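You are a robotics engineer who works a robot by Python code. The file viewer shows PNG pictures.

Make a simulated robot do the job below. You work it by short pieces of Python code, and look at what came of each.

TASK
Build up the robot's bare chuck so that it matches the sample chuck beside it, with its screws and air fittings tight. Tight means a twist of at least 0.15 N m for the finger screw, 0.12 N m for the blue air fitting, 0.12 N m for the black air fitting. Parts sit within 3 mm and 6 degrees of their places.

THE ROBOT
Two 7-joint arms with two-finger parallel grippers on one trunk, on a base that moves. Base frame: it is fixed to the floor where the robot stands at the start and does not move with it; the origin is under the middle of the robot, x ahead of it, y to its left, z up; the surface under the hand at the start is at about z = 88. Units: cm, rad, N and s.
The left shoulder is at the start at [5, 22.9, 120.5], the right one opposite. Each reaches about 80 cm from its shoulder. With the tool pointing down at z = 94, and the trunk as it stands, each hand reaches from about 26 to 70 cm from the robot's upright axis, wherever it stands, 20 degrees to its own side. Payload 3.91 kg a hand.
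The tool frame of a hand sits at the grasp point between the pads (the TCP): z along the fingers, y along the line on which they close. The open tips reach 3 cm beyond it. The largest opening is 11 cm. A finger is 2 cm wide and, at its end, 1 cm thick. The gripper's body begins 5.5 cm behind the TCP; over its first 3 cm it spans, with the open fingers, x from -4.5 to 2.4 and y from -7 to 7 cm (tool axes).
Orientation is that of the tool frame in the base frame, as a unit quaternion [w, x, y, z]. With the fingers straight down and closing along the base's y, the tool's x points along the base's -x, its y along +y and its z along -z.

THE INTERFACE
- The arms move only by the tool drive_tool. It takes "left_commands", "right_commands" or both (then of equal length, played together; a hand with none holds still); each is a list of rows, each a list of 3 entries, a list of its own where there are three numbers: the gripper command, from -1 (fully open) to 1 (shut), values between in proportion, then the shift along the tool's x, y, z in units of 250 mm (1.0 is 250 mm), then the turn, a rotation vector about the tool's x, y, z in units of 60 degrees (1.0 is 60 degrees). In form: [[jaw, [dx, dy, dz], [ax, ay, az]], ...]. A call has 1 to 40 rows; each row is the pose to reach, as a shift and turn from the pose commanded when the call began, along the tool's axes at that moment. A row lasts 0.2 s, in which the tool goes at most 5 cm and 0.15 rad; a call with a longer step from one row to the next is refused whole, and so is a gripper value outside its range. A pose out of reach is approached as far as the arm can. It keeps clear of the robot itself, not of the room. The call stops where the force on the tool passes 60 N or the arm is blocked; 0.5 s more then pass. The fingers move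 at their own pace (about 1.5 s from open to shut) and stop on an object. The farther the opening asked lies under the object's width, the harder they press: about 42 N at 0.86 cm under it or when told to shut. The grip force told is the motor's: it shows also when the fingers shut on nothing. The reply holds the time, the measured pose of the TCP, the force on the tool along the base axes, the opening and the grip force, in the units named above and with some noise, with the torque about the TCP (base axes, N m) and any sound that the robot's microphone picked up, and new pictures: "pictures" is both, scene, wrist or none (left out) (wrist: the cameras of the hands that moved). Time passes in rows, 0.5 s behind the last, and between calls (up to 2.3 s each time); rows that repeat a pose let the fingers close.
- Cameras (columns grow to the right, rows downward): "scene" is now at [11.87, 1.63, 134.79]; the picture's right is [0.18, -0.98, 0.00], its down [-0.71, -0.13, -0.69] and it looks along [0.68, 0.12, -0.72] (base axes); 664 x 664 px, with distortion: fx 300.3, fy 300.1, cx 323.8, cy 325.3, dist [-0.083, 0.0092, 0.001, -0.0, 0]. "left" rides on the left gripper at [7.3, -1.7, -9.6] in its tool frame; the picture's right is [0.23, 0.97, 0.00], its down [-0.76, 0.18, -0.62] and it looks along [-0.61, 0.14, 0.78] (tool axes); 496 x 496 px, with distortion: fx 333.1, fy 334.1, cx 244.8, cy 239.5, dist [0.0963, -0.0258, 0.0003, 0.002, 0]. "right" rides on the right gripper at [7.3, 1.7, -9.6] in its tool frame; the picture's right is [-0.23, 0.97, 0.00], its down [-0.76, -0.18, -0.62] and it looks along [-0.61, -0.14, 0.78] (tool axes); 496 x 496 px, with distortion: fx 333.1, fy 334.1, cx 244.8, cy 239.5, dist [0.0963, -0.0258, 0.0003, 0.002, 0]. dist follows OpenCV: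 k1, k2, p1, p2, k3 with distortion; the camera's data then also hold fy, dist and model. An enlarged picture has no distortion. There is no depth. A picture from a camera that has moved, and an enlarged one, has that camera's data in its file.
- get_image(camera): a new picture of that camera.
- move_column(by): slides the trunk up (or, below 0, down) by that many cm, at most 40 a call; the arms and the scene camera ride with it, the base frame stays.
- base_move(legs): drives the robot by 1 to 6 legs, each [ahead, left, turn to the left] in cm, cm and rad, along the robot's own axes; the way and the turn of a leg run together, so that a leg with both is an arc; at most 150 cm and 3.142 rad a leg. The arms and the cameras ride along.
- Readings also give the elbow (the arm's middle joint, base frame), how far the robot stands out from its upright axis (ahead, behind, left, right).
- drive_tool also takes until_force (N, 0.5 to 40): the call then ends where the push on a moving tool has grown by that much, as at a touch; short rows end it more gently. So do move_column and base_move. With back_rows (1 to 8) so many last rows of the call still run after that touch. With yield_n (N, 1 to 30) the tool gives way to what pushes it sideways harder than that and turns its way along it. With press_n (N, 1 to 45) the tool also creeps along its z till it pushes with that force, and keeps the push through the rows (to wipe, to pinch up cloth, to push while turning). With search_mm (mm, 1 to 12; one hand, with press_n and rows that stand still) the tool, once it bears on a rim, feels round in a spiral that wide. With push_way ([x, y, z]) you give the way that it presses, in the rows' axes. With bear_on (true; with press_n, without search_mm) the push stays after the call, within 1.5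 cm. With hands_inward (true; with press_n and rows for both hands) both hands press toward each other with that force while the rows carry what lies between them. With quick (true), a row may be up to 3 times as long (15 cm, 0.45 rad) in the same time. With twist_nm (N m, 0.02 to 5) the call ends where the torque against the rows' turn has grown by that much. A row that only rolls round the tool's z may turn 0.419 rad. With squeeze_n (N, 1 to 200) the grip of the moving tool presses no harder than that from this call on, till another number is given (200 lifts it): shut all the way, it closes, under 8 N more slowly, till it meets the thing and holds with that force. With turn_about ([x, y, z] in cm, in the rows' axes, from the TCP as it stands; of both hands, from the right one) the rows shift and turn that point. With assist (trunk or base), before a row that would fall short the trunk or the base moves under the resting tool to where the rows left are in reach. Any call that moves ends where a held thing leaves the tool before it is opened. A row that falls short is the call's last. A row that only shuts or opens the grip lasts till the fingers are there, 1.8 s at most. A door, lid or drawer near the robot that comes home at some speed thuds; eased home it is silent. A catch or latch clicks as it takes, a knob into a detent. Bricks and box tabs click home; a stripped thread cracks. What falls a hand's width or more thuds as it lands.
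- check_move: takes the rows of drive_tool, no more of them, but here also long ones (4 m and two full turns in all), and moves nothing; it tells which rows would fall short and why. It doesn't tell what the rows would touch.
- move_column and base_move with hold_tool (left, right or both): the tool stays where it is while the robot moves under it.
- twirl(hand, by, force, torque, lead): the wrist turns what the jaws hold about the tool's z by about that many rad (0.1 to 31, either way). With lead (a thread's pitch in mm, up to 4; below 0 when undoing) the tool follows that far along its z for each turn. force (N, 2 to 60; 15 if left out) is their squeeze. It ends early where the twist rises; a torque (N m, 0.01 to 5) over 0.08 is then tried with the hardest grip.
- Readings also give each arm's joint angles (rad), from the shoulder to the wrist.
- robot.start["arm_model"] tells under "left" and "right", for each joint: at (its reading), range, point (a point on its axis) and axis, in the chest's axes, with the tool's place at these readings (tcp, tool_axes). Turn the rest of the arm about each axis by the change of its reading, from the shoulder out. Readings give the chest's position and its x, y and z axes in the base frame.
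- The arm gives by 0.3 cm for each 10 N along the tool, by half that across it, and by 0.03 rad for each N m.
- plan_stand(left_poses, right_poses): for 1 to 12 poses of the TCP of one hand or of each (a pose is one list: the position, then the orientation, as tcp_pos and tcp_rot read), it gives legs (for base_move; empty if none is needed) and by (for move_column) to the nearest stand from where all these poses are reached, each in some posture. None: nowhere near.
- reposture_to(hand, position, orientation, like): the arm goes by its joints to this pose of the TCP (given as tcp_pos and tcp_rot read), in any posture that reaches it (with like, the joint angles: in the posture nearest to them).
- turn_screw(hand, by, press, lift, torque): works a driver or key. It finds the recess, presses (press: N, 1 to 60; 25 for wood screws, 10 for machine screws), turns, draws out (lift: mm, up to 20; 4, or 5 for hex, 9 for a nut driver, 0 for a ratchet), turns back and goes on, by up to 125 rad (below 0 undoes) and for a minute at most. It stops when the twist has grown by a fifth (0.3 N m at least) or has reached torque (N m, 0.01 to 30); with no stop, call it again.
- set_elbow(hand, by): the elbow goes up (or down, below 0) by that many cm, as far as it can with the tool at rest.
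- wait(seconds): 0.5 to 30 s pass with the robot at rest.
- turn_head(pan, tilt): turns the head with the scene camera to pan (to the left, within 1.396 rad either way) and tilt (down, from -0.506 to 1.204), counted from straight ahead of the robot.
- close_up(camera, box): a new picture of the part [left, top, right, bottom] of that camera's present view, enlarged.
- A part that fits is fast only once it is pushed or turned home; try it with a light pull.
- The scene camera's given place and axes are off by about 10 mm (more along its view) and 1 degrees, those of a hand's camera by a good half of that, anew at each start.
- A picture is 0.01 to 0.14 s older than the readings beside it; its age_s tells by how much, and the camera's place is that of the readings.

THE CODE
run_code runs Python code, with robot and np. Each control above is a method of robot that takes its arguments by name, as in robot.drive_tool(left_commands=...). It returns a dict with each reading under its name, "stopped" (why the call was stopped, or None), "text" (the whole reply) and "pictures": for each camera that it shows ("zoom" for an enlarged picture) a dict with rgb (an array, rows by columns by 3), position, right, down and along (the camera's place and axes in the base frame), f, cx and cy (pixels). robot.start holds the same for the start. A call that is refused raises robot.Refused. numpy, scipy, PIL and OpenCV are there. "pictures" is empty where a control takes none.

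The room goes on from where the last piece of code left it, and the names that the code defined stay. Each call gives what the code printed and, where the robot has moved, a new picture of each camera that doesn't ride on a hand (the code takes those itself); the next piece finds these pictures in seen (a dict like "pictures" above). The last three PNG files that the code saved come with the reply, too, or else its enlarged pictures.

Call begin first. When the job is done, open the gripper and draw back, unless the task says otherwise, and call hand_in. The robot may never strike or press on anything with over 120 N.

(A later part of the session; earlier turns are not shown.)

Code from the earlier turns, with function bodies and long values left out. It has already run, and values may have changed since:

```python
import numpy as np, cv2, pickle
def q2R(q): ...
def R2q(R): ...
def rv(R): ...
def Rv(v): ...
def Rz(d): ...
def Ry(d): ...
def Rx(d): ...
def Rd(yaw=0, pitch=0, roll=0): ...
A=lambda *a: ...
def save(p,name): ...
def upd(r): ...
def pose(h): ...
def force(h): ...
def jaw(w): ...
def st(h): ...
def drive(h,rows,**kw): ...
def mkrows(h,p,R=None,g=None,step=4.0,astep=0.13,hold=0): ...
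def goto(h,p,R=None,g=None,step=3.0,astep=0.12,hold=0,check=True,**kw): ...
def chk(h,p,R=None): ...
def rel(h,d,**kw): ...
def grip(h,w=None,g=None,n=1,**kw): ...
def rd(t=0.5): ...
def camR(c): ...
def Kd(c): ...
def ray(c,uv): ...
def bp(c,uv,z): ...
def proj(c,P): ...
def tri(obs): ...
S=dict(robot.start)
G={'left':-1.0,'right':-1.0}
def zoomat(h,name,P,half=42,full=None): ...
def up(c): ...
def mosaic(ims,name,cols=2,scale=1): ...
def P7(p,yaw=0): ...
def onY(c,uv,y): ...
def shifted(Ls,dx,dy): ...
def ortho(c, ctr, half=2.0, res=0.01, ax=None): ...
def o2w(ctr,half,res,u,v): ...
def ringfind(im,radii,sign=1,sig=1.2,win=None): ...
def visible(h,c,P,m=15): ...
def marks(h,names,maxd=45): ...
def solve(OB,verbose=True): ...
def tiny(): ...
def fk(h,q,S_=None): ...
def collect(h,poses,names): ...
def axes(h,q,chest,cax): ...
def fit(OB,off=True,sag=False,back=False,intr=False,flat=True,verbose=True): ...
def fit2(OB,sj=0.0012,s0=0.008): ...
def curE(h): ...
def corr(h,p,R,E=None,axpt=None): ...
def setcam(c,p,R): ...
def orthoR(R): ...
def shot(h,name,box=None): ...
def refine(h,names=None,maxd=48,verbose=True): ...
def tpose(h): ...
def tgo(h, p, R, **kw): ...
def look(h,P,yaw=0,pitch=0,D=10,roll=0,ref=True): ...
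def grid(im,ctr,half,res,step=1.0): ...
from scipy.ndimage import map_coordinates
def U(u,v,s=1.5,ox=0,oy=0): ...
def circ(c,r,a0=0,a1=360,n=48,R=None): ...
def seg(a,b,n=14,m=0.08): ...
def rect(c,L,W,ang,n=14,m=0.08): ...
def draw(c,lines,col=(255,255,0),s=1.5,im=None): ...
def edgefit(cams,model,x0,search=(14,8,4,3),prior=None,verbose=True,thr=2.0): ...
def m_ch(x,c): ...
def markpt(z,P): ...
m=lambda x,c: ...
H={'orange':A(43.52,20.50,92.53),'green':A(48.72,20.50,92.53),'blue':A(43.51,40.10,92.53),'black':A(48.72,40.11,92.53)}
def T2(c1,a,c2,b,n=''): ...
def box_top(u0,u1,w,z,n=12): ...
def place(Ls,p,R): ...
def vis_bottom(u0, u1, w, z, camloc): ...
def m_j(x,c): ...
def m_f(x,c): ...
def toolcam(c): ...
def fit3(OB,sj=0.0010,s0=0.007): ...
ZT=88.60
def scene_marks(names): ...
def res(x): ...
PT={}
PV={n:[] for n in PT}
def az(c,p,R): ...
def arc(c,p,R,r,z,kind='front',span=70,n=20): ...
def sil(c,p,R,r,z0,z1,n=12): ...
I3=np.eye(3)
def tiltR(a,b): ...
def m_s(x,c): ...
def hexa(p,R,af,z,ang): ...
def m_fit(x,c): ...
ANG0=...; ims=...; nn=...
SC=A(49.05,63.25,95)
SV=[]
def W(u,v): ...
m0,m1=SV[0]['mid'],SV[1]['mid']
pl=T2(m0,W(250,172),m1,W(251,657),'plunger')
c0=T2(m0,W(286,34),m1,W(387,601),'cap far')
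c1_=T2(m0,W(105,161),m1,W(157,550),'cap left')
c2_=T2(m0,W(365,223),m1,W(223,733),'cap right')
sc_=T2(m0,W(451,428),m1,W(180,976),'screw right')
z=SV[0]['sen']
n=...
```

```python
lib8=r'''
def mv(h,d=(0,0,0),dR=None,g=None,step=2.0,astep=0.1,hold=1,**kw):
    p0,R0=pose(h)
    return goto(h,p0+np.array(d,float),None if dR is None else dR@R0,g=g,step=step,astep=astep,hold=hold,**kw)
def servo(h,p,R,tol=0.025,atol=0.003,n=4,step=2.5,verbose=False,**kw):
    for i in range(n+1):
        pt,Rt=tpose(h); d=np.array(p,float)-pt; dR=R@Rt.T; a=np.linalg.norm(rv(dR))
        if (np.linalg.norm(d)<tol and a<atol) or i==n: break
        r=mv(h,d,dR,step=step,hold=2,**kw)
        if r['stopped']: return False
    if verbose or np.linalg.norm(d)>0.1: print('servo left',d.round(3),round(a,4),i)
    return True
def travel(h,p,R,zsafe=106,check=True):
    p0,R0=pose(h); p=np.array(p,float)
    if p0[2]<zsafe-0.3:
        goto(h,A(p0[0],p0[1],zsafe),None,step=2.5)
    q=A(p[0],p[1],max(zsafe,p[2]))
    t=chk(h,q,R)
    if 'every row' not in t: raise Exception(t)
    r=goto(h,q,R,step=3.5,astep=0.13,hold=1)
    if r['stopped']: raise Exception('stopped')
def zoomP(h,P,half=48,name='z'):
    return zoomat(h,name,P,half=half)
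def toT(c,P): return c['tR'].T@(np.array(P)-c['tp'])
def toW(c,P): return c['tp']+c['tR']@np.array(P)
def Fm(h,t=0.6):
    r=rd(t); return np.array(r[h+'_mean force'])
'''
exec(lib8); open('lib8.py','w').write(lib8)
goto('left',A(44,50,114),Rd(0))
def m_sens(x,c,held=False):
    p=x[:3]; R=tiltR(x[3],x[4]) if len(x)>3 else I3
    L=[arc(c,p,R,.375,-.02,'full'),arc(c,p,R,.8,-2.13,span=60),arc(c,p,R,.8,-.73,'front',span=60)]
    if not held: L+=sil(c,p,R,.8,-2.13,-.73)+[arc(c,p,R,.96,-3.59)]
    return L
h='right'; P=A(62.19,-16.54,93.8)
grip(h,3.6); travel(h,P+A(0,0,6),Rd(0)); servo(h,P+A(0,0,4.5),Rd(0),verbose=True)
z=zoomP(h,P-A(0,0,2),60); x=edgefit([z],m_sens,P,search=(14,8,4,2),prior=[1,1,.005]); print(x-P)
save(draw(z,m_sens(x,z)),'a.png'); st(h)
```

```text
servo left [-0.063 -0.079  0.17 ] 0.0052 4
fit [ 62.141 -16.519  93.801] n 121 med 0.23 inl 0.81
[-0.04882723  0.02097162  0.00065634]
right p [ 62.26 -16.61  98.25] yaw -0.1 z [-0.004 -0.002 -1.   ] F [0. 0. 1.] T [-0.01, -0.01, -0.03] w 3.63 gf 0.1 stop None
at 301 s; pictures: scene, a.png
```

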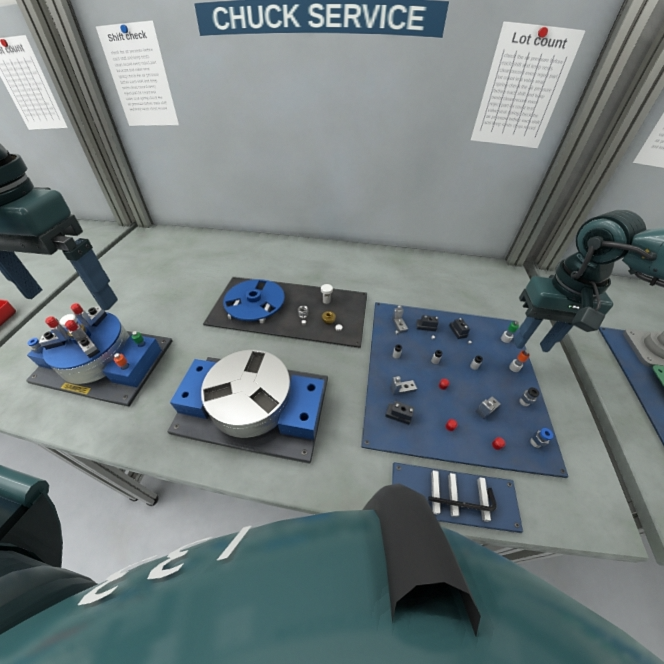

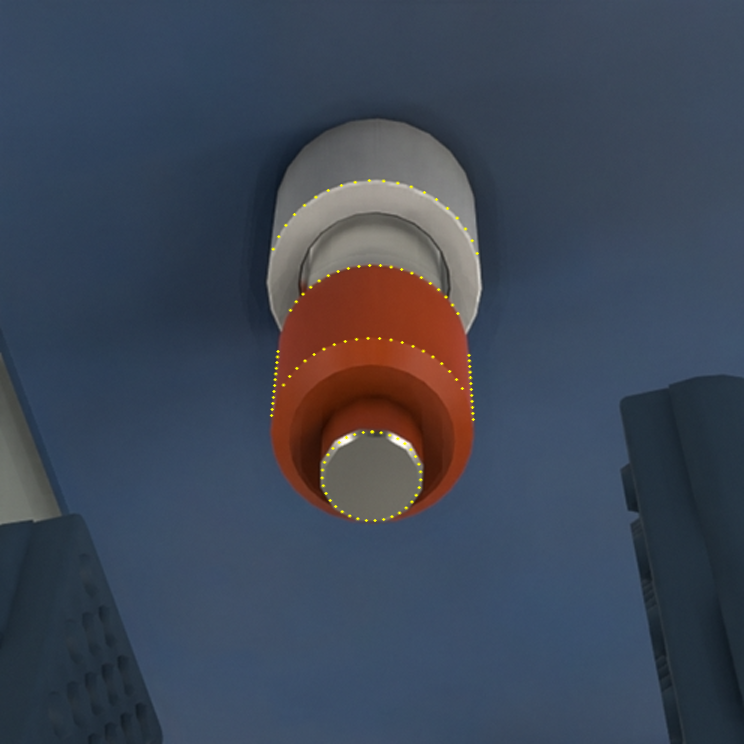

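```python
def test(d,hold=2):
    p0,R0=tpose(h); q0=np.array(S[h+'_joint angles']); c0=np.array(S['chest position'])
    mv(h,d,hold=hold); p1,R1=tpose(h); rd(0.5); p2,R2=tpose(h)
    print(d,'->',(p1-p0).round(3),(p2-p0).round(3),'rot',(rv(R2@R0.T)*1000).round(1),'dq',((np.array(S[h+'_joint angles'])-q0)*1000).round(0),'chest',(np.array(S['chest position'])-c0).round(2))
for d in [(0,0,0),(0,0,0),(0,0,.05),(0,0,.05),(0,0,.05),(0,0,.2),(0,0,-.05),(0,0,-.05),(0,0,-.2),(.05,0,0),(.05,0,0),(.2,0,0),(-.05,0,0),(-.2,0,0),(0,.05,0),(0,.05,0),(0,.2,0),(0,-.05,0),(0,-.2,0)]: test(d)
tiny()
```

```text
(0, 0, 0) -> [0.002 0.011 0.011] [0.003 0.001 0.012] rot [ 0.1 -0.3 -0. ] dq [0. 0. 0. 0. 0. 0. 0.] chest [0. 0. 0.]
(0, 0, 0) -> [-0.001 -0.    -0.   ] [-0.001 -0.    -0.   ] rot [ 0.   0.  -0.1] dq [0. 0. 0. 0. 0. 0. 0.] chest [0. 0. 0.]
(0, 0, 0.05) -> [0. 0. 0.] [0. 0. 0.] rot [-0.   0.   0.1] dq [0. 0. 0. 0. 0. 0. 0.] chest [0. 0. 0.]
(0, 0, 0.05) -> [ 0.042 -0.176  0.148] [ 0.041 -0.189  0.148] rot [0.3 0.2 1. ] dq [2. 0. 0. 0. 0. 3. 0.] chest [0. 0. 0.]
(0, 0, 0.05) -> [ 0.054  0.175 -0.118] [ 0.054  0.177 -0.118] rot [ 0.7 -0.4  0.1] dq [ 0. -2.  1.  2.  0.  0.  2.] chest [0. 0. 0.]
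(0, 0, 0.2) -> [-0.103  0.041  0.302] [-0.105  0.027  0.291] rot [-0.5  1.3 -1. ] dq [3. 2. 2. 2. 2. 4. 0.] chest [0. 0. 0.]
(0, 0, -0.05) -> [-0.001 -0.    -0.011] [-0.  0. -0.] rot [-0.1  0.   0.1] dq [ 0.  0.  0. -2.  0.  0.  0.] chest [0. 0. 0.]
(0, 0, -0.05) -> [-0.023  0.088 -0.124] [-0.023  0.1   -0.125] rot [ 0.  -0.7  0. ] dq [-1.  0. -2.  0.  0. -2.  0.] chest [0. 0. 0.]
(0, 0, -0.2) -> [ 0.005 -0.083 -0.012] [ 0.005 -0.081 -0.012] rot [-0.5  0.4 -0.9] dq [-4. -2.  0.  0. -2. -3.  0.] chest [0. 0. 0.]
(0.05, 0, 0) -> [ 0.121  0.086 -0.005] [ 0.112  0.085 -0.014] rot [ 0.8 -1.   1. ] dq [-2. -1.  2. -5.  0.  0. -2.] chest [0. 0. 0.]
(0.05, 0, 0) -> [ 0.043 -0.167 -0.094] [ 0.042 -0.168 -0.095] rot [-1.3  1.   0.6] dq [ 0.  0.  0.  0.  0.  1. -2.] chest [0. 0. 0.]
(0.2, 0, 0) -> [0.197 0.081 0.016] [0.188 0.092 0.006] rot [0.9 0.3 0.4] dq [-1. -4.  0. -9.  2.  0. -3.] chest [0. 0. 0.]
(-0.05, 0, 0) -> [ 0.001 -0.011  0.001] [ 0.001 -0.012  0.001] rot [ 0.  -0.1 -0.3] dq [0. 0. 0. 0. 0. 0. 0.] chest [0. 0. 0.]
(-0.2, 0, 0) -> [-0.22  -0.012 -0.089] [-0.221 -0.012 -0.08 ] rot [ 1.6 -0.3 -2.3] dq [ 1.  5.  0. 11. -2.  0.  3.] chest [0. 0. 0.]
(0, 0.05, 0) -> [-0.     0.011 -0.01 ] [-0.001  0.011 -0.011] rot [-0.1  0.1  0.3] dq [0. 0. 0. 0. 0. 0. 0.] chest [0. 0. 0.]
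(0, 0.05, 0) -> [0.052 0.037 0.001] [0.052 0.051 0.   ] rot [-1.3 -1.1  0.5] dq [-1. -1.  0.  0. -2. -1.  4.] chest [0. 0. 0.]
(0, 0.2, 0) -> [-0.074  0.099  0.098] [-0.087  0.1    0.074] rot [ 0.8  0.6 -1. ] dq [ 0. -4.  2.  1.  0.  0.  3.] chest [0. 0. 0.]
(0, -0.05, 0) -> [ 0.   -0.01  0.  ] [ 0.001 -0.01   0.001] rot [ 0.  -0.1 -0.1] dq [0. 2. 0. 0. 0. 0. 0.] chest [0. 0. 0.]
(0, -0.2, 0) -> [ 0.049  0.036 -0.042] [ 0.048  0.033 -0.052] rot [-1.8  0.7  2.7] dq [ 0.  2.  0. -3.  0.  0. -3.] chest [0. 0. 0.]
at 324 s; pictures: scene, t.png
```

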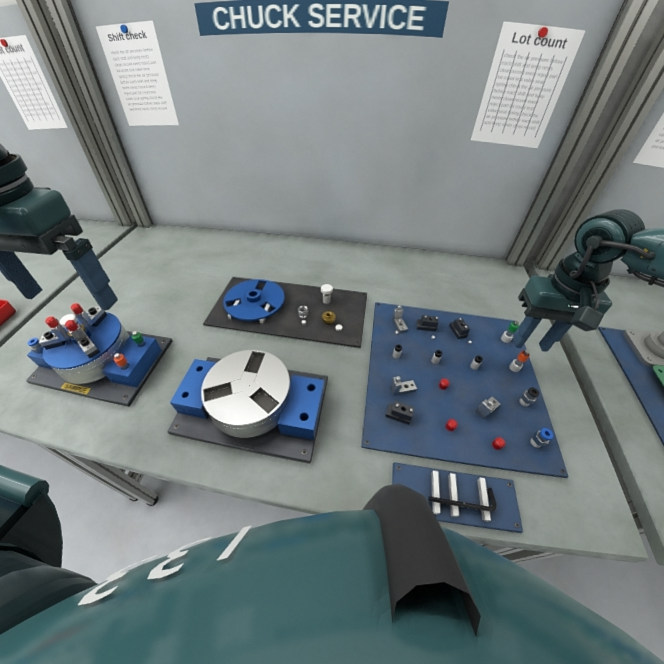

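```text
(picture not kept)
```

```python
def relpos():
    z=zoomP(h,P-A(0,0,2),60); x=edgefit([z],m_sens,P,search=(14,8,4,2),prior=[1,1,.003],verbose=False); return (z['tp']-x), z['tp']
a0,b0=relpos()
for d in [(.05,0,0)]*5+[(-.05,0,0)]*5+[(0,.05,0)]*5+[(0,-.05,0)]*5:
    mv(h,d,hold=2); a1,b1=relpos(); print(d,'seen',(a1-a0).round(3)[:2],'read',(b1-b0).round(3))
tiny()
```

```text
(0.05, 0, 0) seen [ 0.04  -0.121] read [ 0.067 -0.272 -0.058]
(0.05, 0, 0) seen [ 0.125 -0.095] read [ 0.082 -0.317 -0.027]
(0.05, 0, 0) seen [ 0.118 -0.085] read [ 0.083 -0.316 -0.027]
(0.05, 0, 0) seen [ 0.218 -0.073] read [ 0.109 -0.174 -0.   ]
(0.05, 0, 0) seen [ 0.207 -0.066] read [ 0.109 -0.163 -0.001]
(-0.05, 0, 0) seen [ 0.209 -0.074] read [ 0.109 -0.174  0.   ]
(-0.05, 0, 0) seen [ 0.124 -0.095] read [ 0.172 -0.136  0.07 ]
(-0.05, 0, 0) seen [ 0.051 -0.016] read [ 0.026 -0.044  0.06 ]
(-0.05, 0, 0) seen [ 0.042 -0.028] read [ 0.012 -0.062  0.048]
(-0.05, 0, 0) seen [-0.092 -0.041] read [-0.124 -0.194  0.133]
(0, 0.05, 0) seen [-0.107 -0.041] read [-0.118 -0.104  0.087]
(0, 0.05, 0) seen [-0.112  0.061] read [-0.009 -0.133  0.059]
(0, 0.05, 0) seen [-0.111  0.056] read [-0.009 -0.134  0.059]
(0, 0.05, 0) seen [-0.05   0.114] read [-0.056  0.01   0.031]
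(0, 0.05, 0) seen [-0.025  0.202] read [-0.123  0.059 -0.08 ]
(0, -0.05, 0) seen [-0.024  0.206] read [-0.124  0.071 -0.091]
(0, -0.05, 0) seen [-0.021  0.11 ] read [-0.039  0.045 -0.059]
(0, -0.05, 0) seen [-0.056  0.017] read [-0.148 -0.194  0.184]
(0, -0.05, 0) seen [-0.055 -0.004] read [-0.066  0.032  0.066]
(0, -0.05, 0) seen [ 0.02  -0.101] read [-0.078 -0.212 -0.056]
at 338 s; pictures: scene, t.png
```

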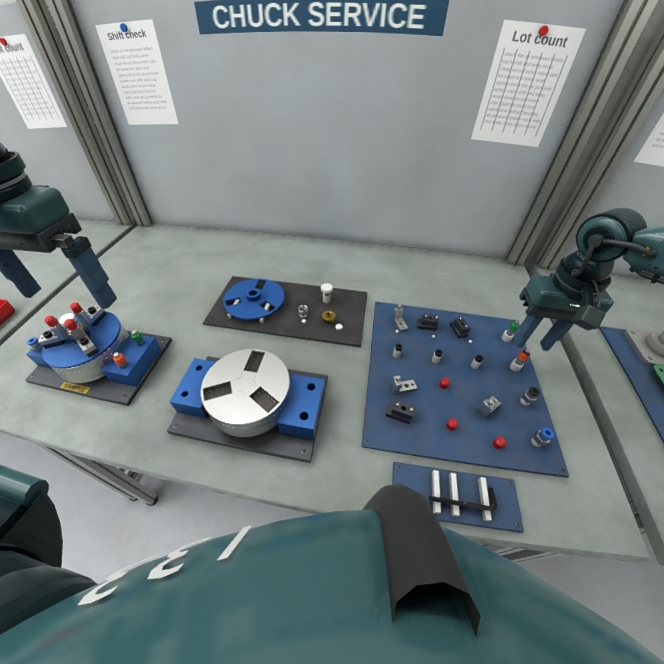

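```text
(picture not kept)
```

```python
lib9=r'''
CMD={}
_shot_read=shot if '_shot_read' not in globals() else _shot_read
def rpose(h):
    c=_shot_read(h,'_t'); return c['tp'],c['tR']
def reset(h):
    p,R=rpose(h); CMD[h]=dict(p=p,R=R,v=0.08**2,va=0.0015**2)
def fuse(h,sp=0.08,sa=0.0015):
    p,R=rpose(h); C=CMD[h]; d=p-C['p']; a=rv(R@C['R'].T)
    if np.linalg.norm(d)>0.45 or np.linalg.norm(a)>0.012:
        print('  (pose estimate reset',d.round(2),a.round(3),')'); return reset(h)
    k=C['v']/(C['v']+sp**2); C['p']=C['p']+k*d; C['v']*=1-k
    k=C['va']/(C['va']+sa**2); C['R']=Rv(k*a)@C['R']; C['va']*=1-k
def est(h): return CMD[h]['p'].copy(),CMD[h]['R'].copy()
def said(r):
    for l in r['text'].split('\n'):
        if not any(l.startswith(k) for k in ('clock','left_','right_','trunk travel','robot x','stands out','chest','head pan')): print('  >>',l)
def drive(h,rows,nofuse=False,**kw):
    r=upd(robot.drive_tool(**{h+'_commands':rows},**kw)); G[h]=rows[-1][0]; said(r); C=CMD[h]
    if r['stopped'] or any(k in kw for k in ('press_n','yield_n','search_mm','assist','turn_about')): reset(h)
    else:
        d=np.array(rows[-1][1])*25; a=np.array(rows[-1][2])*np.pi/3; L=np.linalg.norm(d); La=np.linalg.norm(a)
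        C['p']=C['p']+C['R']@d; C['R']=C['R']@Rv(a); C['v']+=(0.003*L)**2+(0.06*La)**2+0.005**2; C['va']+=(0.00005*L)**2+(0.002*La)**2
        if not nofuse and (L>0.15 or La>0.005) and np.linalg.norm(force(h)-F0[h])<3.5: fuse(h)
    return r
F0={'left':np.zeros(3),'right':np.zeros(3)}
def mkrows(h,p,R=None,g=None,step=4.0,astep=0.13,hold=0):
    p0,R0=est(h)
    if g is None: g=G[h]
    d=R0.T@(np.array(p,float)-p0)
    a=np.zeros(3) if R is None else rv(R0.T@R)
    n=int(max(1,np.ceil(np.linalg.norm(d)/step),np.ceil(np.linalg.norm(a)/astep)))
    rows=[[g,(d*(i/n)/25).tolist(),(a*(i/n)/(np.pi/3)).tolist()] for i in range(1,n+1)]
    return rows+[rows[-1]]*hold
def goto(h,p,R=None,g=None,step=3.0,astep=0.12,hold=1,**kw):
    rows=mkrows(h,p,R,g,step,astep,hold)
    if len(rows)>40: raise Exception('too many rows %d'%len(rows))
    return drive(h,rows,**kw)
def mv(h,d=(0,0,0),dR=None,g=None,step=2.0,astep=0.1,hold=1,**kw):
    p0,R0=est(h)
    return goto(h,p0+np.array(d,float),None if dR is None else dR@R0,g=g,step=step,astep=astep,hold=hold,**kw)
def settle(h,p,R,step=2.5):
    r=goto(h,p,R,step=step,hold=2)
    if r['stopped']: raise Exception('stopped')
    pe,Re=est(h)
    if np.linalg.norm(pe-p)>0.04 or np.linalg.norm(rv(Re@R.T))>0.002: goto(h,p,R,hold=2)
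def travel(h,p,R,zsafe=106):
    p0,R0=est(h); p=np.array(p,float)
    if p0[2]<zsafe-0.3:
        r=goto(h,A(p0[0],p0[1],zsafe),None,step=2.5,hold=0)
        if r['stopped']: raise Exception('stopped')
    q=A(p[0],p[1],max(zsafe,p[2]))
    t=chk(h,q,R)
    if 'every row' not in t: raise Exception(t)
    r=goto(h,q,R,step=3.5,astep=0.13,hold=1)
    if r['stopped']: raise Exception('stopped')
def shot(h,name,box=None,mode=None):
    c=_shot_read(h,name,box)
    if h!='scene' and mode!='read' and not curE(h).any():
        p,R=est(h)
        if np.linalg.norm(p-c['tp'])<0.35:
            pc=c['tR'].T@(c['position']-c['tp']); Rc=c['tR'].T@camR(c)
            c['tp'],c['tR']=p,R; setcam(c,p+R@pc,R@Rc)
    return c
def ref(h,**kw):
    n=refine(h,**kw)
    if n>=2: fuse(h,0.045,0.001)
    elif n==1: fuse(h,0.06,0.0013)
    return n
def look(h,P,yaw=0,pitch=0,D=10,roll=0,doref=True):
    R=Rd(yaw,pitch,roll); p=np.array(P,float)-R[:,2]*D
    t=chk(h,p,R)
    if 'every row' not in t: print(t); return False
    goto(h,p,R,hold=2); rd(0.5)
    if doref: ref(h)
    return True
def st(h):
    p,R=est(h); z=R[:,2]; yaw=np.degrees(np.arctan2(-R[0,1],R[1,1]))
    print(h,'est',p.round(2),'read',S[h+'_tcp_pos'],'yaw %.1f'%yaw,'z',z.round(3),'F',force(h),'T',S[h+'_wrist_torque'],'w',S[h+'_grip_width'],'gf',S[h+'_grip_force'],'q7',S[h+'_joint angles'][6])
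'''
exec(lib9); open('lib9.py','w').write(lib9)
rd(); reset('left'); reset('right')
def locate(h,model,x0,half=55,dz=-1,prior=None,search=(14,8,4,2),show=None,thr=2.0):
    z=zoomP(h,A(*x0[:3])+A(0,0,dz),half); x=edgefit([z],model,x0,search=search,prior=prior,thr=thr)
    if show is not None: show.append(draw(z,model(x,z),s=1))
    return x,z
ims=[]; xs=[]
for dz in (4.0,2.8):
    settle(h,P+A(0,0,dz),Rd(0)); x,z=locate(h,m_sens,P,dz=-2,prior=[1,1,.003],show=ims); xs.append(x); st(h)
Pm=np.mean(xs,0); print(Pm)
settle(h,A(Pm[0],Pm[1],94.7),Rd(0)); x,z=locate(h,lambda x,c:m_sens(x,c,True),Pm,dz=-2,prior=[1,1,.003],show=ims); print(toT(z,x)); st(h)
mosaic(ims,'a.png',cols=3)
```

```text
>> right joints allow a turn about the tool's z of: [5.585, -0.524]
  >> right joints allow a turn about the tool's z of: [5.585, -0.524]
fit [ 62.09  -16.603  93.8  ] n 121 med 0.51 inl 0.8
right est [ 62.19 -16.54  97.8 ] read [62.3, -16.69, 97.88] yaw -0.0 z [-0.  0. -1.] F [0.4 0.  0.9] T [-0.03, -0.03, 0.01] w 3.63 gf 0.1 q7 -2.494
  >> right joints allow a turn about the tool's z of: [5.585, -0.524]
  >> right joints allow a turn about the tool's z of: [5.585, -0.524]
fit [ 62.058 -16.563  93.8  ] n 121 med 0.53 inl 0.83
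right est [ 62.19 -16.54  96.6 ] read [62.24, -16.62, 96.62] yaw -0.0 z [-0.  0. -1.] F [ 0.9  0.6 -0.2] T [-0.01, 0.04, 0.03] w 3.63 gf 0.1 q7 -2.485
[ 62.07392672 -16.58320955  93.80012384]
  >> right joints allow a turn about the tool's z of: [5.585, -0.524]
fit [ 62.129 -16.595  93.8  ] n 78 med 0.51 inl 0.71
[-0.05113955 -0.0208573   0.91076718]
right est [ 62.08 -16.57  94.71] read [62.07, -16.61, 94.7] yaw -0.0 z [ 0.001 -0.    -1.   ] F [0.1 0.3 0.6] T [0.04, -0.03, -0.02] w 3.63 gf 0.1 q7 -2.48
at 342 s; pictures: scene, a.png
```

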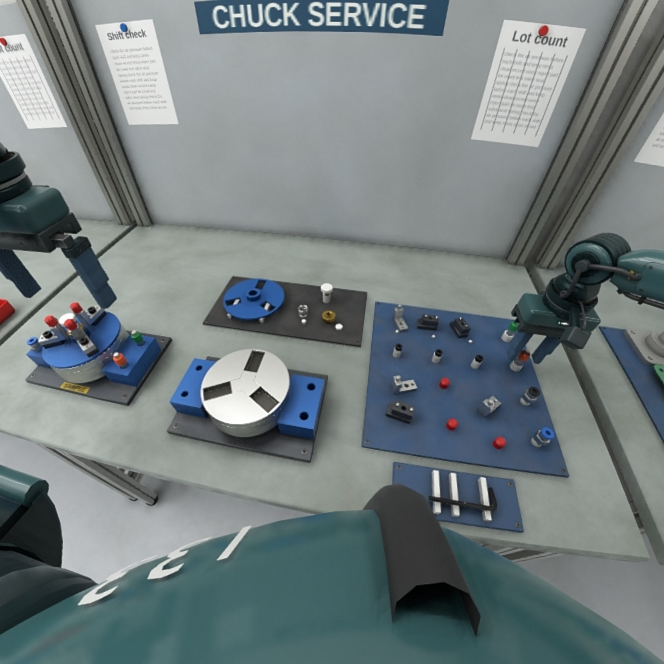

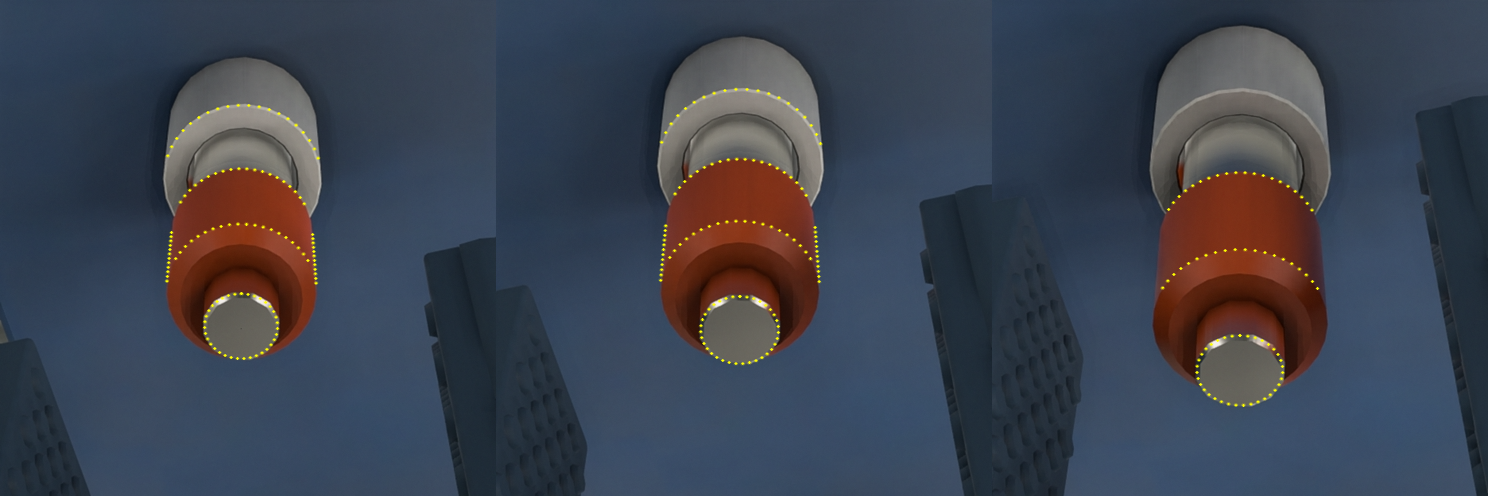

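```python
def said(r):
    for l in r['text'].split('\n'):
        if not any(l.startswith(k) for k in ('clock','left_','right_','trunk travel','robot x','stands out','chest','head pan','right joints allow','left joints allow')): print('  >>',l)
def close(h,f=30):
    r=grip(h,g=1.0,n=2,squeeze_n=f); rd(0.5); return r
grip(h,2.2); close(h,30); st(h)
r=mv(h,(0,0,2.5),step=0.5,until_force=15); st(h)
z=zoomP(h,toW(shot(h,'f'),(0,0,3)),70); 
x0=toW(z,(-.05,0,.91)); x=edgefit([z],lambda x,c:m_sens(x,c,True),x0,prior=[1,1,.003]); print(toT(z,x))
save(draw(z,m_sens(x,z,True),s=1),'a.png')
```

```text
right est [ 62.08 -16.57  94.71] read [62.06, -16.61, 94.7] yaw -0.0 z [ 0.001 -0.    -1.   ] F [-0.4 -0.3  0. ] T [-0.01, 0.02, -0.03] w 1.47 gf 24.8 q7 -2.48
right est [ 62.07 -16.55  97.21] read [62.09, -16.64, 97.16] yaw -0.0 z [ 0.002 -0.    -1.   ] F [-0.2 -1.2  1.2] T [-0.01, 0.02, 0.0] w 1.47 gf 24.5 q7 -2.48
fit [ 62.143 -16.56   96.299] n 71 med 0.52 inl 0.7
[-0.06929717 -0.00685576  0.90980517]
at 346 s; pictures: scene, a.png
```

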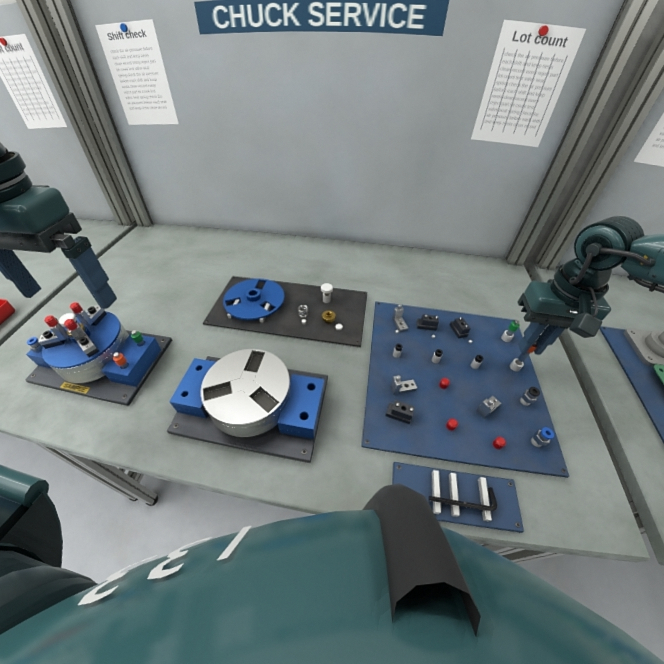

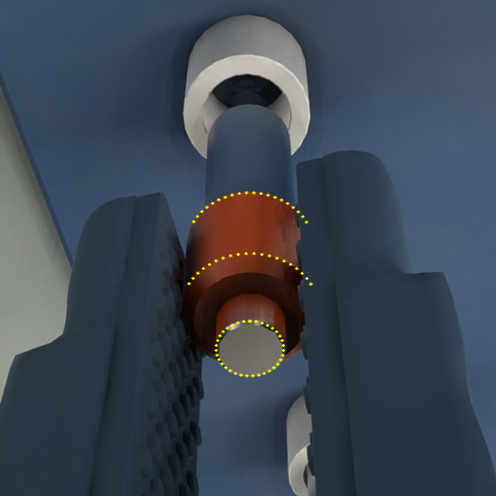

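```python
def m_hole(r):
    return lambda x,c:[arc(c,x[:3],I3,r,0,'front',80),arc(c,x[:3],I3,r-.1,-.1,'front',60)]
def m_tip(r,ch,L=1.5):
    # lower end of a round shank: front arc at the chamfer's upper edge and the two outlines
    return lambda x,c:[arc(c,x[:3],TR[0],r,ch,'front',70)]+sil(c,x[:3],TR[0],r,ch+.1,L)
TR=[I3]
tip=A(-.07,-.01,6.11); T=H['orange']
R=Rd(0); travel(h,T+A(0,0,1.5)-R@tip,R,zsafe=104); settle(h,T+A(0,0,1.2)-R@tip,R); ref(h); st(h)
z=zoomP(h,T+A(0,0,1.0),45); zs=zoomat('scene','zs',T+A(0,0,2),half=55)
L=lambda c:[circ(T,.73),circ(toW(z,tip)+A(0,0,.1),.6)]
mosaic([draw(z,L(z),s=1.34),draw(zs,L(zs),s=1)],'a.png')
```

```text
refine right ['b2', 't1'] shift [-0.006  0.015  0.002] res 0.001
right est [43.44 20.53 99.85] read [43.41, 20.64, 99.86] yaw -0.0 z [-0.    -0.001 -1.   ] F [ 0.2 -0.1 -0.7] T [0.04, -0.01, 0.0] w 1.47 gf 24.7 q7 -1.41
at 351 s; pictures: scene, a.png
```

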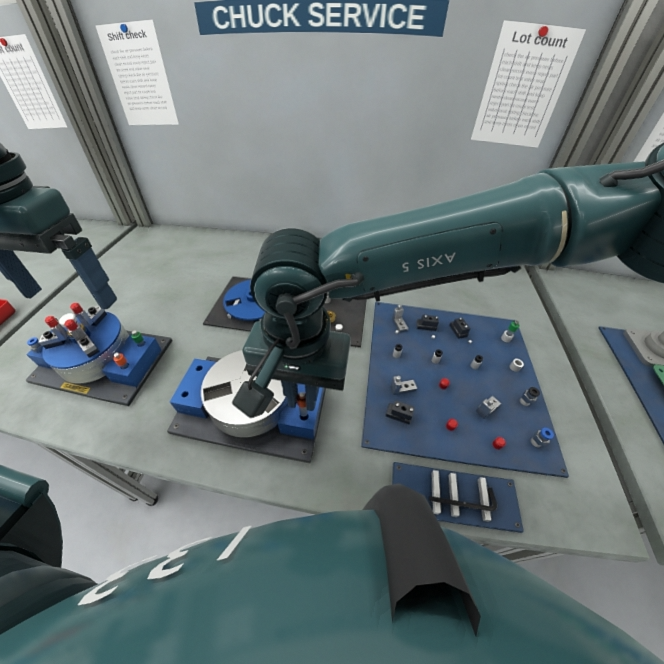

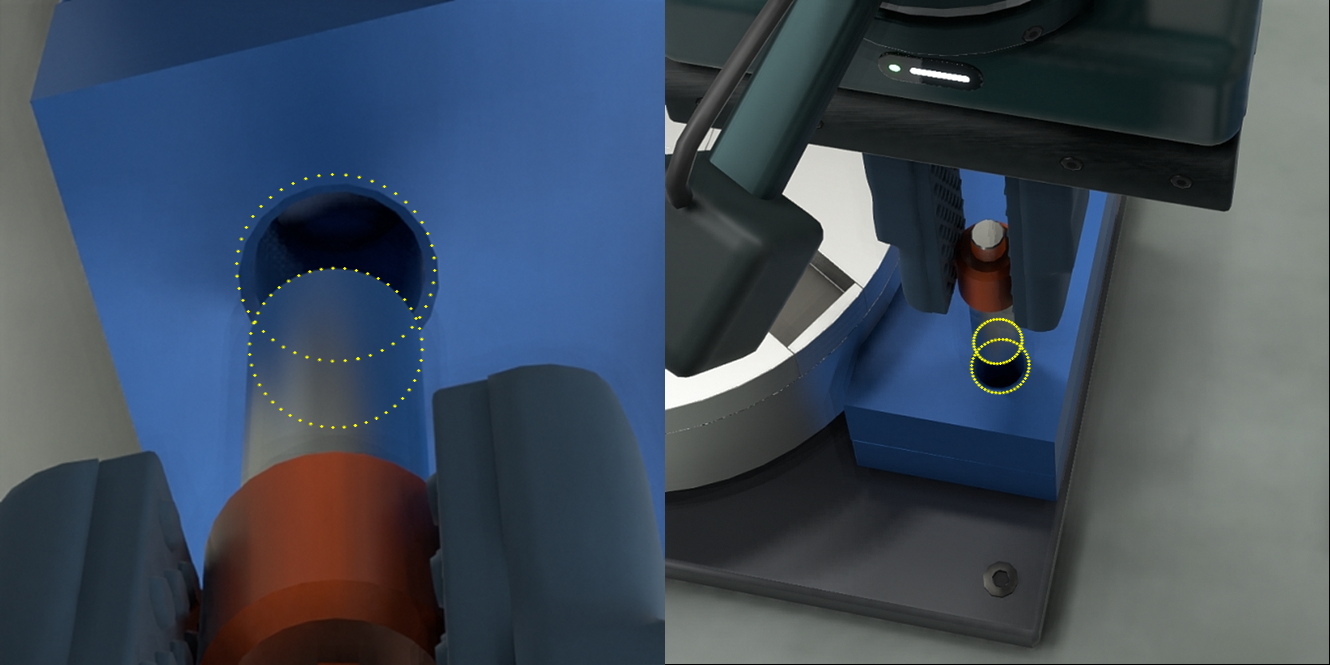

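```python
def holefit(h,T,r,half=45,show=None):
    z=zoomP(h,T+A(0,0,.6),half); m=lambda x,c:[arc(c,x[:3],I3,r,0,'front',85,30),arc(c,x[:3],I3,r-.1,-.1,'front',55)]
    best=None
    for dx in (-.1,0,.1):
        x=edgefit([z],m,T+A(dx,0,0),search=(6,4,2),prior=[1,1,.001],thr=0.8,verbose=False)
        sc=edgescore(z,m(x,z))
        if best is None or sc>best[0]: best=(sc,x)
    if show is not None: show.append(draw(z,m(best[1],z),s=1))
    return best[1],z
def edgescore(c,Ls):
    g=cv2.GaussianBlur(np.sqrt(c['rgb'].astype(np.float32))*16,(0,0),1.0); out=[]
    for L in Ls:
        uv=proj(c,L); t=np.gradient(uv,axis=0); nr=np.c_[-t[:,1],t[:,0]]; nr/=np.linalg.norm(nr,axis=1)[:,None]+1e-9
        f=lambda Q:np.stack([map_coordinates(g[...,k],[Q[:,1],Q[:,0]],order=1,mode='nearest') for k in range(3)],-1)
        out.append(np.sqrt(np.linalg.norm(f(uv+nr)-f(uv-nr),axis=1)))
    return np.concatenate(out).mean()
def down(h,dist,f=8,step=0.1,**kw):
    p0=rpose(h)[0]; r=mv(h,(0,0,-dist),step=max(step,dist/38),hold=0,until_force=f,**kw); F=Fm(h); p1=rpose(h)[0]
    print('down: went %.2f z %.2f'%(p0[2]-p1[2],p1[2]),'xy',p1[:2].round(2),'F',F.round(1),'T',S[h+'_wrist_torque'],'w',S[h+'_grip_width']); return r
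ims=[]; x,z=holefit(h,T,.73,show=ims); print(x-T)
d=x-toW(z,tip); print(d); mv(h,(d[0],d[1],0))
down(h,3.3,f=8)
z=zoomP(h,T+A(0,0,1.0),55); mosaic(ims+[z],'a.png')
```

```text
[0.07489341 0.00410203 0.00000801]
[ 0.09219417 -0.0037456  -1.24061265]
  >> stopped in row 17 (right hand): the force on the tool changed by as much as was asked; the commanded pose now lies on the row's line, as far along as the tool got
down: went 1.31 z 98.44 xy [43.46 20.59] F [-0.6 -0.5  0.2] T [0.0, 0.03, 0.01] w 1.47
at 356 s; pictures: scene, a.png
```

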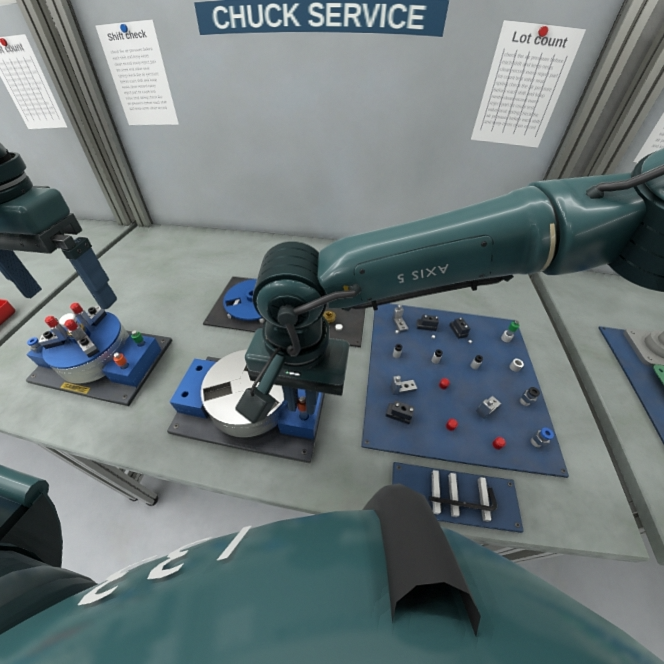

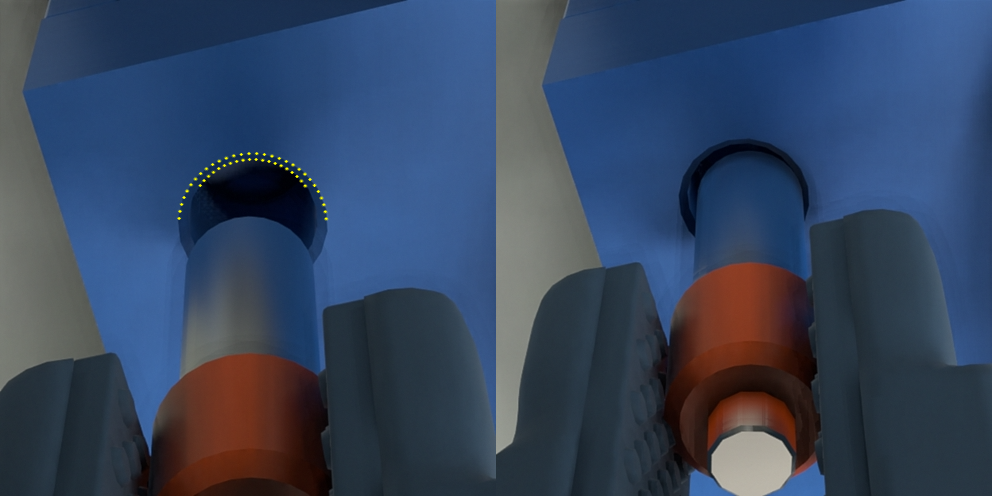

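```python
mv(h,(-0.02,-0.07,0.05)); down(h,2.2,f=10)
z=zoomP(h,T+A(0,0,1.0),55); save(z,'a.png')
```

```text
down: went 1.67 z 96.83 xy [43.42 20.41] F [-1.4  0.3  9.6] T [-0.01, -0.01, -0.01] w 1.47
at 362 s; pictures: scene, a.png
```

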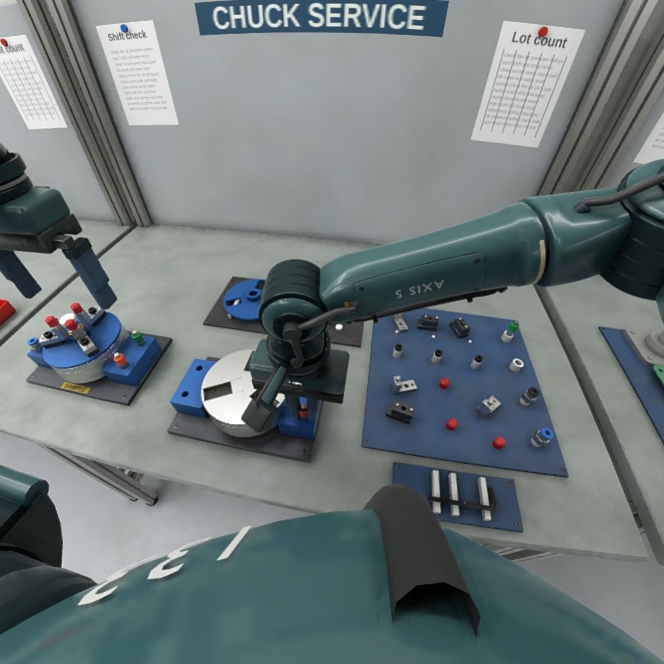

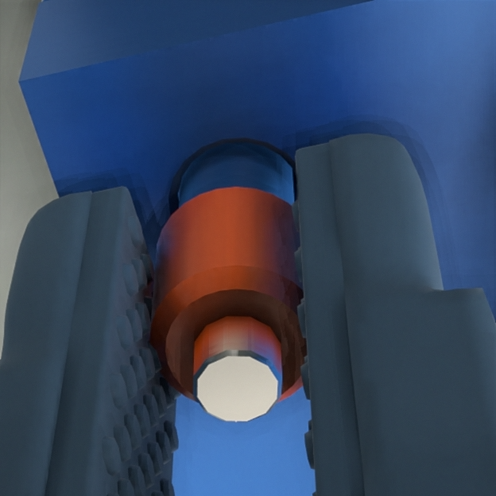

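```python
def curve(h,steps,fmax=30):
    out=[]
    for s in steps:
        drive(h,[[G[h],[0,0,-s/25],[0,0,0]]]*2,nofuse=True); F=Fm(h,0.5); zz=rpose(h)[0][2]; out.append((round(zz,2),round(F[2],1)))
        if abs(F[2])>fmax: break
    print(out)
curve(h,[-.1]*4,fmax=21)
curve(h,[.15]*5+[.1]*3,fmax=25)
tiny()
```

```text
[(np.float64(96.78), np.float64(12.1)), (np.float64(96.77), np.float64(14.4)), (np.float64(96.78), np.float64(14.2)), (np.float64(96.68), np.float64(16.3))]
[(np.float64(96.69), np.float64(13.5)), (np.float64(96.62), np.float64(11.3)), (np.float64(96.61), np.float64(6.8)), (np.float64(96.77), np.float64(4.7)), (np.float64(96.81), np.float64(0.3)), (np.float64(96.82), np.float64(-1.2)), (np.float64(96.91), np.float64(-0.5)), (np.float64(96.89), np.float64(-1.0))]
at 374 s; pictures: scene, t.png
```

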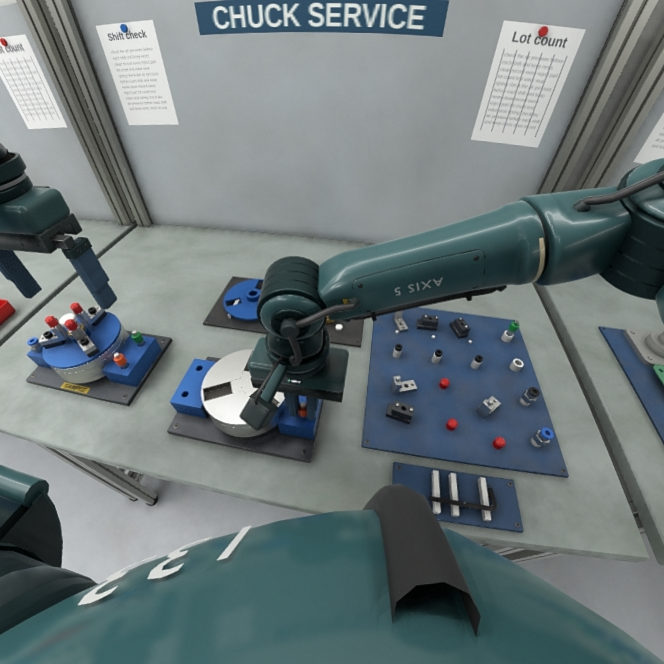

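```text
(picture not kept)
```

```python
def curve(h,steps,fmax=30):
    out=[]
    for s in steps:
        drive(h,[[G[h],[0,0,-s/25],[0,0,0]]]*2,nofuse=True); F=Fm(h,0.5); zz=rpose(h)[0][2]; out.append('%.2f:%.1f'%(zz,F[2]))
        if abs(F[2])>fmax: break
    print(' '.join(out))
curve(h,[.1]*5,fmax=5)
z=zoomP(h,T+A(0,0,1.0),55); save(z,'a.png')
```

```text
97.06:-1.4 97.23:-1.2 97.31:-0.8 97.33:-0.5 97.29:-1.0
at 379 s; pictures: scene, a.png
```

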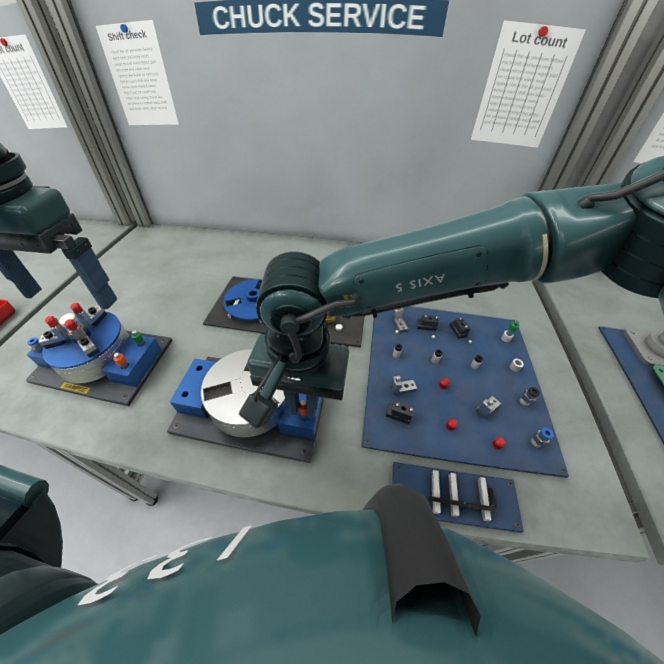

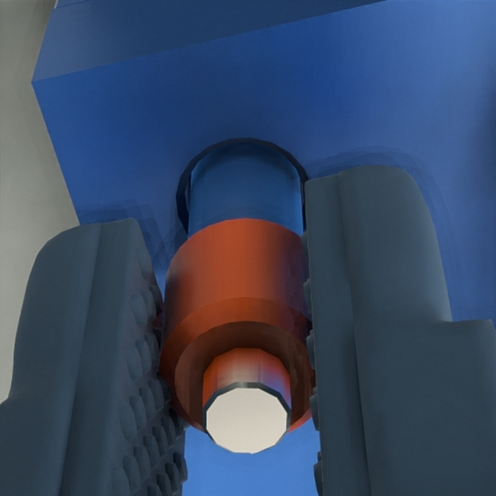

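```python
grip(h,g=1.0,squeeze_n=200)
curve(h,[-.3,-.3]+[-.2]*9,fmax=29)
z=zoomP(h,T+A(0,0,1.0),55); x=edgefit([z],lambda x,c:m_sens(x,c,True),T+A(0,0,3.4),prior=[.01,1,1]); print(toT(z,x))
curve(h,[.3]*4+[.15]*6,fmax=30)
save(z,'a.png')
```

```text
97.25:0.5 96.90:0.7 96.93:0.5 96.78:3.5 96.77:9.2 96.73:13.6 96.74:18.1 96.78:22.0 96.77:26.4 96.77:28.8 96.64:30.7
fit [43.621 20.499 95.948] n 71 med 0.77 inl 0.65
[-0.01081126  0.0106175   0.69588688]
96.64:25.6 96.53:19.2 96.54:11.9 96.72:4.9 96.44:1.9 96.60:-0.2 96.72:0.3 96.89:-0.4 96.95:-0.1 97.15:-0.3
at 401 s; pictures: scene, a.png
```

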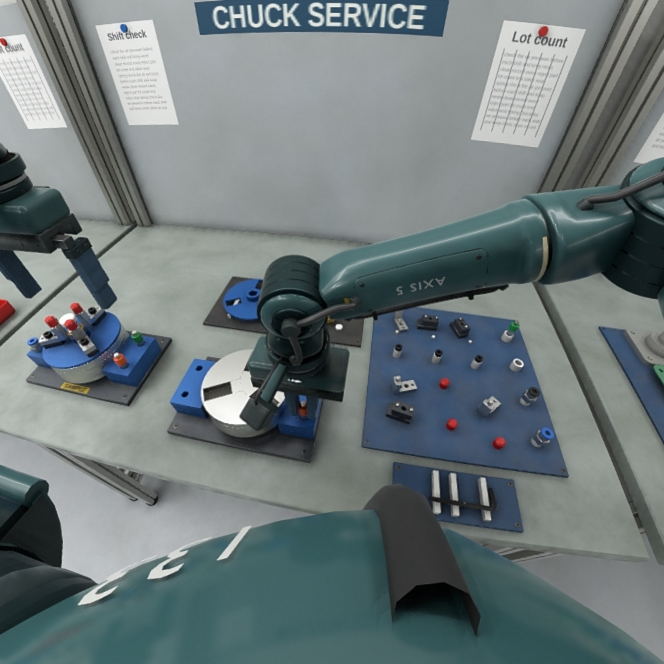

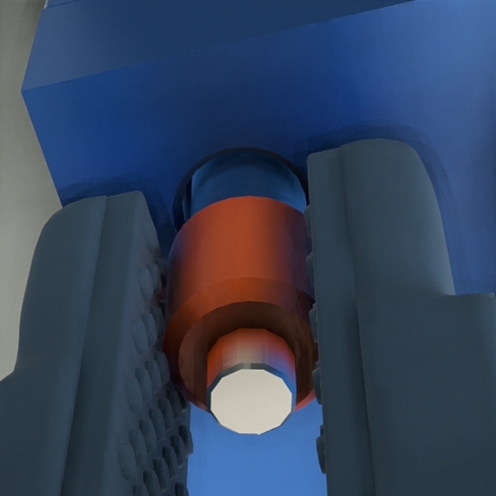

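```python
down(h,1.0,f=4)
grip(h,2.3); rd(0.5); reset(h); mv(h,(0,0,4),step=1.5); st(h)
def pick_round(h,P,model,ztcp,wopen,wpre,f,yaw=0,hov=(4.0,2.8),dz=-2,heldmodel=None,half=55):
    R=Rd(yaw); grip(h,wopen); travel(h,A(P[0],P[1],P[2]+hov[0]),R,zsafe=104); ims=[]; xs=[]
    for d in hov:
        settle(h,A(P[0],P[1],P[2]+d),R); x,z=locate(h,model,P,half=half,dz=dz,prior=[1,1,.003],show=ims); xs.append(x)
    Pm=np.mean(xs,0); print('part at',Pm.round(3),'spread',np.ptp(xs,axis=0).round(3))
    if np.linalg.norm(Pm-P)>0.4 or np.ptp(xs,axis=0).max()>0.25: mosaic(ims,'a.png',cols=3); raise Exception('look again')
    r=goto(h,A(Pm[0],Pm[1],ztcp),R,step=0.7,hold=2,until_force=8)
    if r['stopped']: raise Exception('touched')
    x,z=locate(h,heldmodel or model,Pm,half=half,dz=dz,prior=[1,1,.003],show=ims); t=toT(z,x); print('in tool',t.round(3))
    if np.hypot(t[0],t[1])>0.07:
        d=x-z['tp']; mv(h,(0.7*d[0],0.7*d[1],0),hold=2); x,z=locate(h,heldmodel or model,x,half=half,dz=dz,prior=[1,1,.003]); t=toT(z,x); print('in tool',t.round(3))
    grip(h,wpre); close(h,f); st(h)
    return t,ims
mh=lambda x,c:m_sens(x,c,True)
t,ims=pick_round(h,A(69.65,-16.56,93.8),m_sens,94.7,3.6,2.2,30,heldmodel=mh)
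r=mv(h,(0,0,2.5),step=0.5,until_force=15)
z=zoomP(h,toW(shot(h,'f'),(0,0,3)),70); x=edgefit([z],mh,toW(z,t),prior=[1,1,.003]); t=toT(z,x); print(t)
mosaic(ims[1:]+[draw(z,mh(x,z),s=1)],'a.png',cols=3,scale=0.7)
```

```text
>> stopped in row 9 (right hand): the force on the tool changed by as much as was asked; the commanded pose now lies on the row's line, as far along as the tool got
down: went 0.48 z 96.67 xy [43.53 20.45] F [0.  0.3 0.4] T [0.02, 0.04, 0.0] w 1.45
right est [ 43.58  20.44 100.63] read [43.53, 20.43, 100.6] yaw -0.1 z [ 0.003 -0.001 -1.   ] F [0.9 0.5 0.2] T [0.05, 0.02, -0.01] w 2.34 gf 0.1 q7 -1.412
fit [ 69.535 -16.708  93.8  ] n 123 med 0.41 inl 0.75
fit [ 69.652 -16.693  93.8  ] n 122 med 0.51 inl 0.8
part at [ 69.593 -16.7    93.8  ] spread [0.117 0.014 0.   ]
fit [ 69.619 -16.59   93.8  ] n 77 med 0.42 inl 0.83
in tool [-0.004  0.117  0.856]
fit [ 69.499 -16.688  93.8  ] n 78 med 0.44 inl 0.67
in tool [ 0.118 -0.064  0.856]
right est [ 69.62 -16.63  94.66] read [69.72, -16.6, 94.65] yaw 0.0 z [-0.     0.001 -1.   ] F [ 0.1 -0.4 -0.4] T [0.0, 0.02, 0.01] w 1.45 gf 28.2 q7 -2.705
fit [ 69.478 -16.639  96.286] n 73 med 0.53 inl 0.66
[ 0.1219613  -0.00025883  0.85559383]
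at 419 s; pictures: scene, a.png
```

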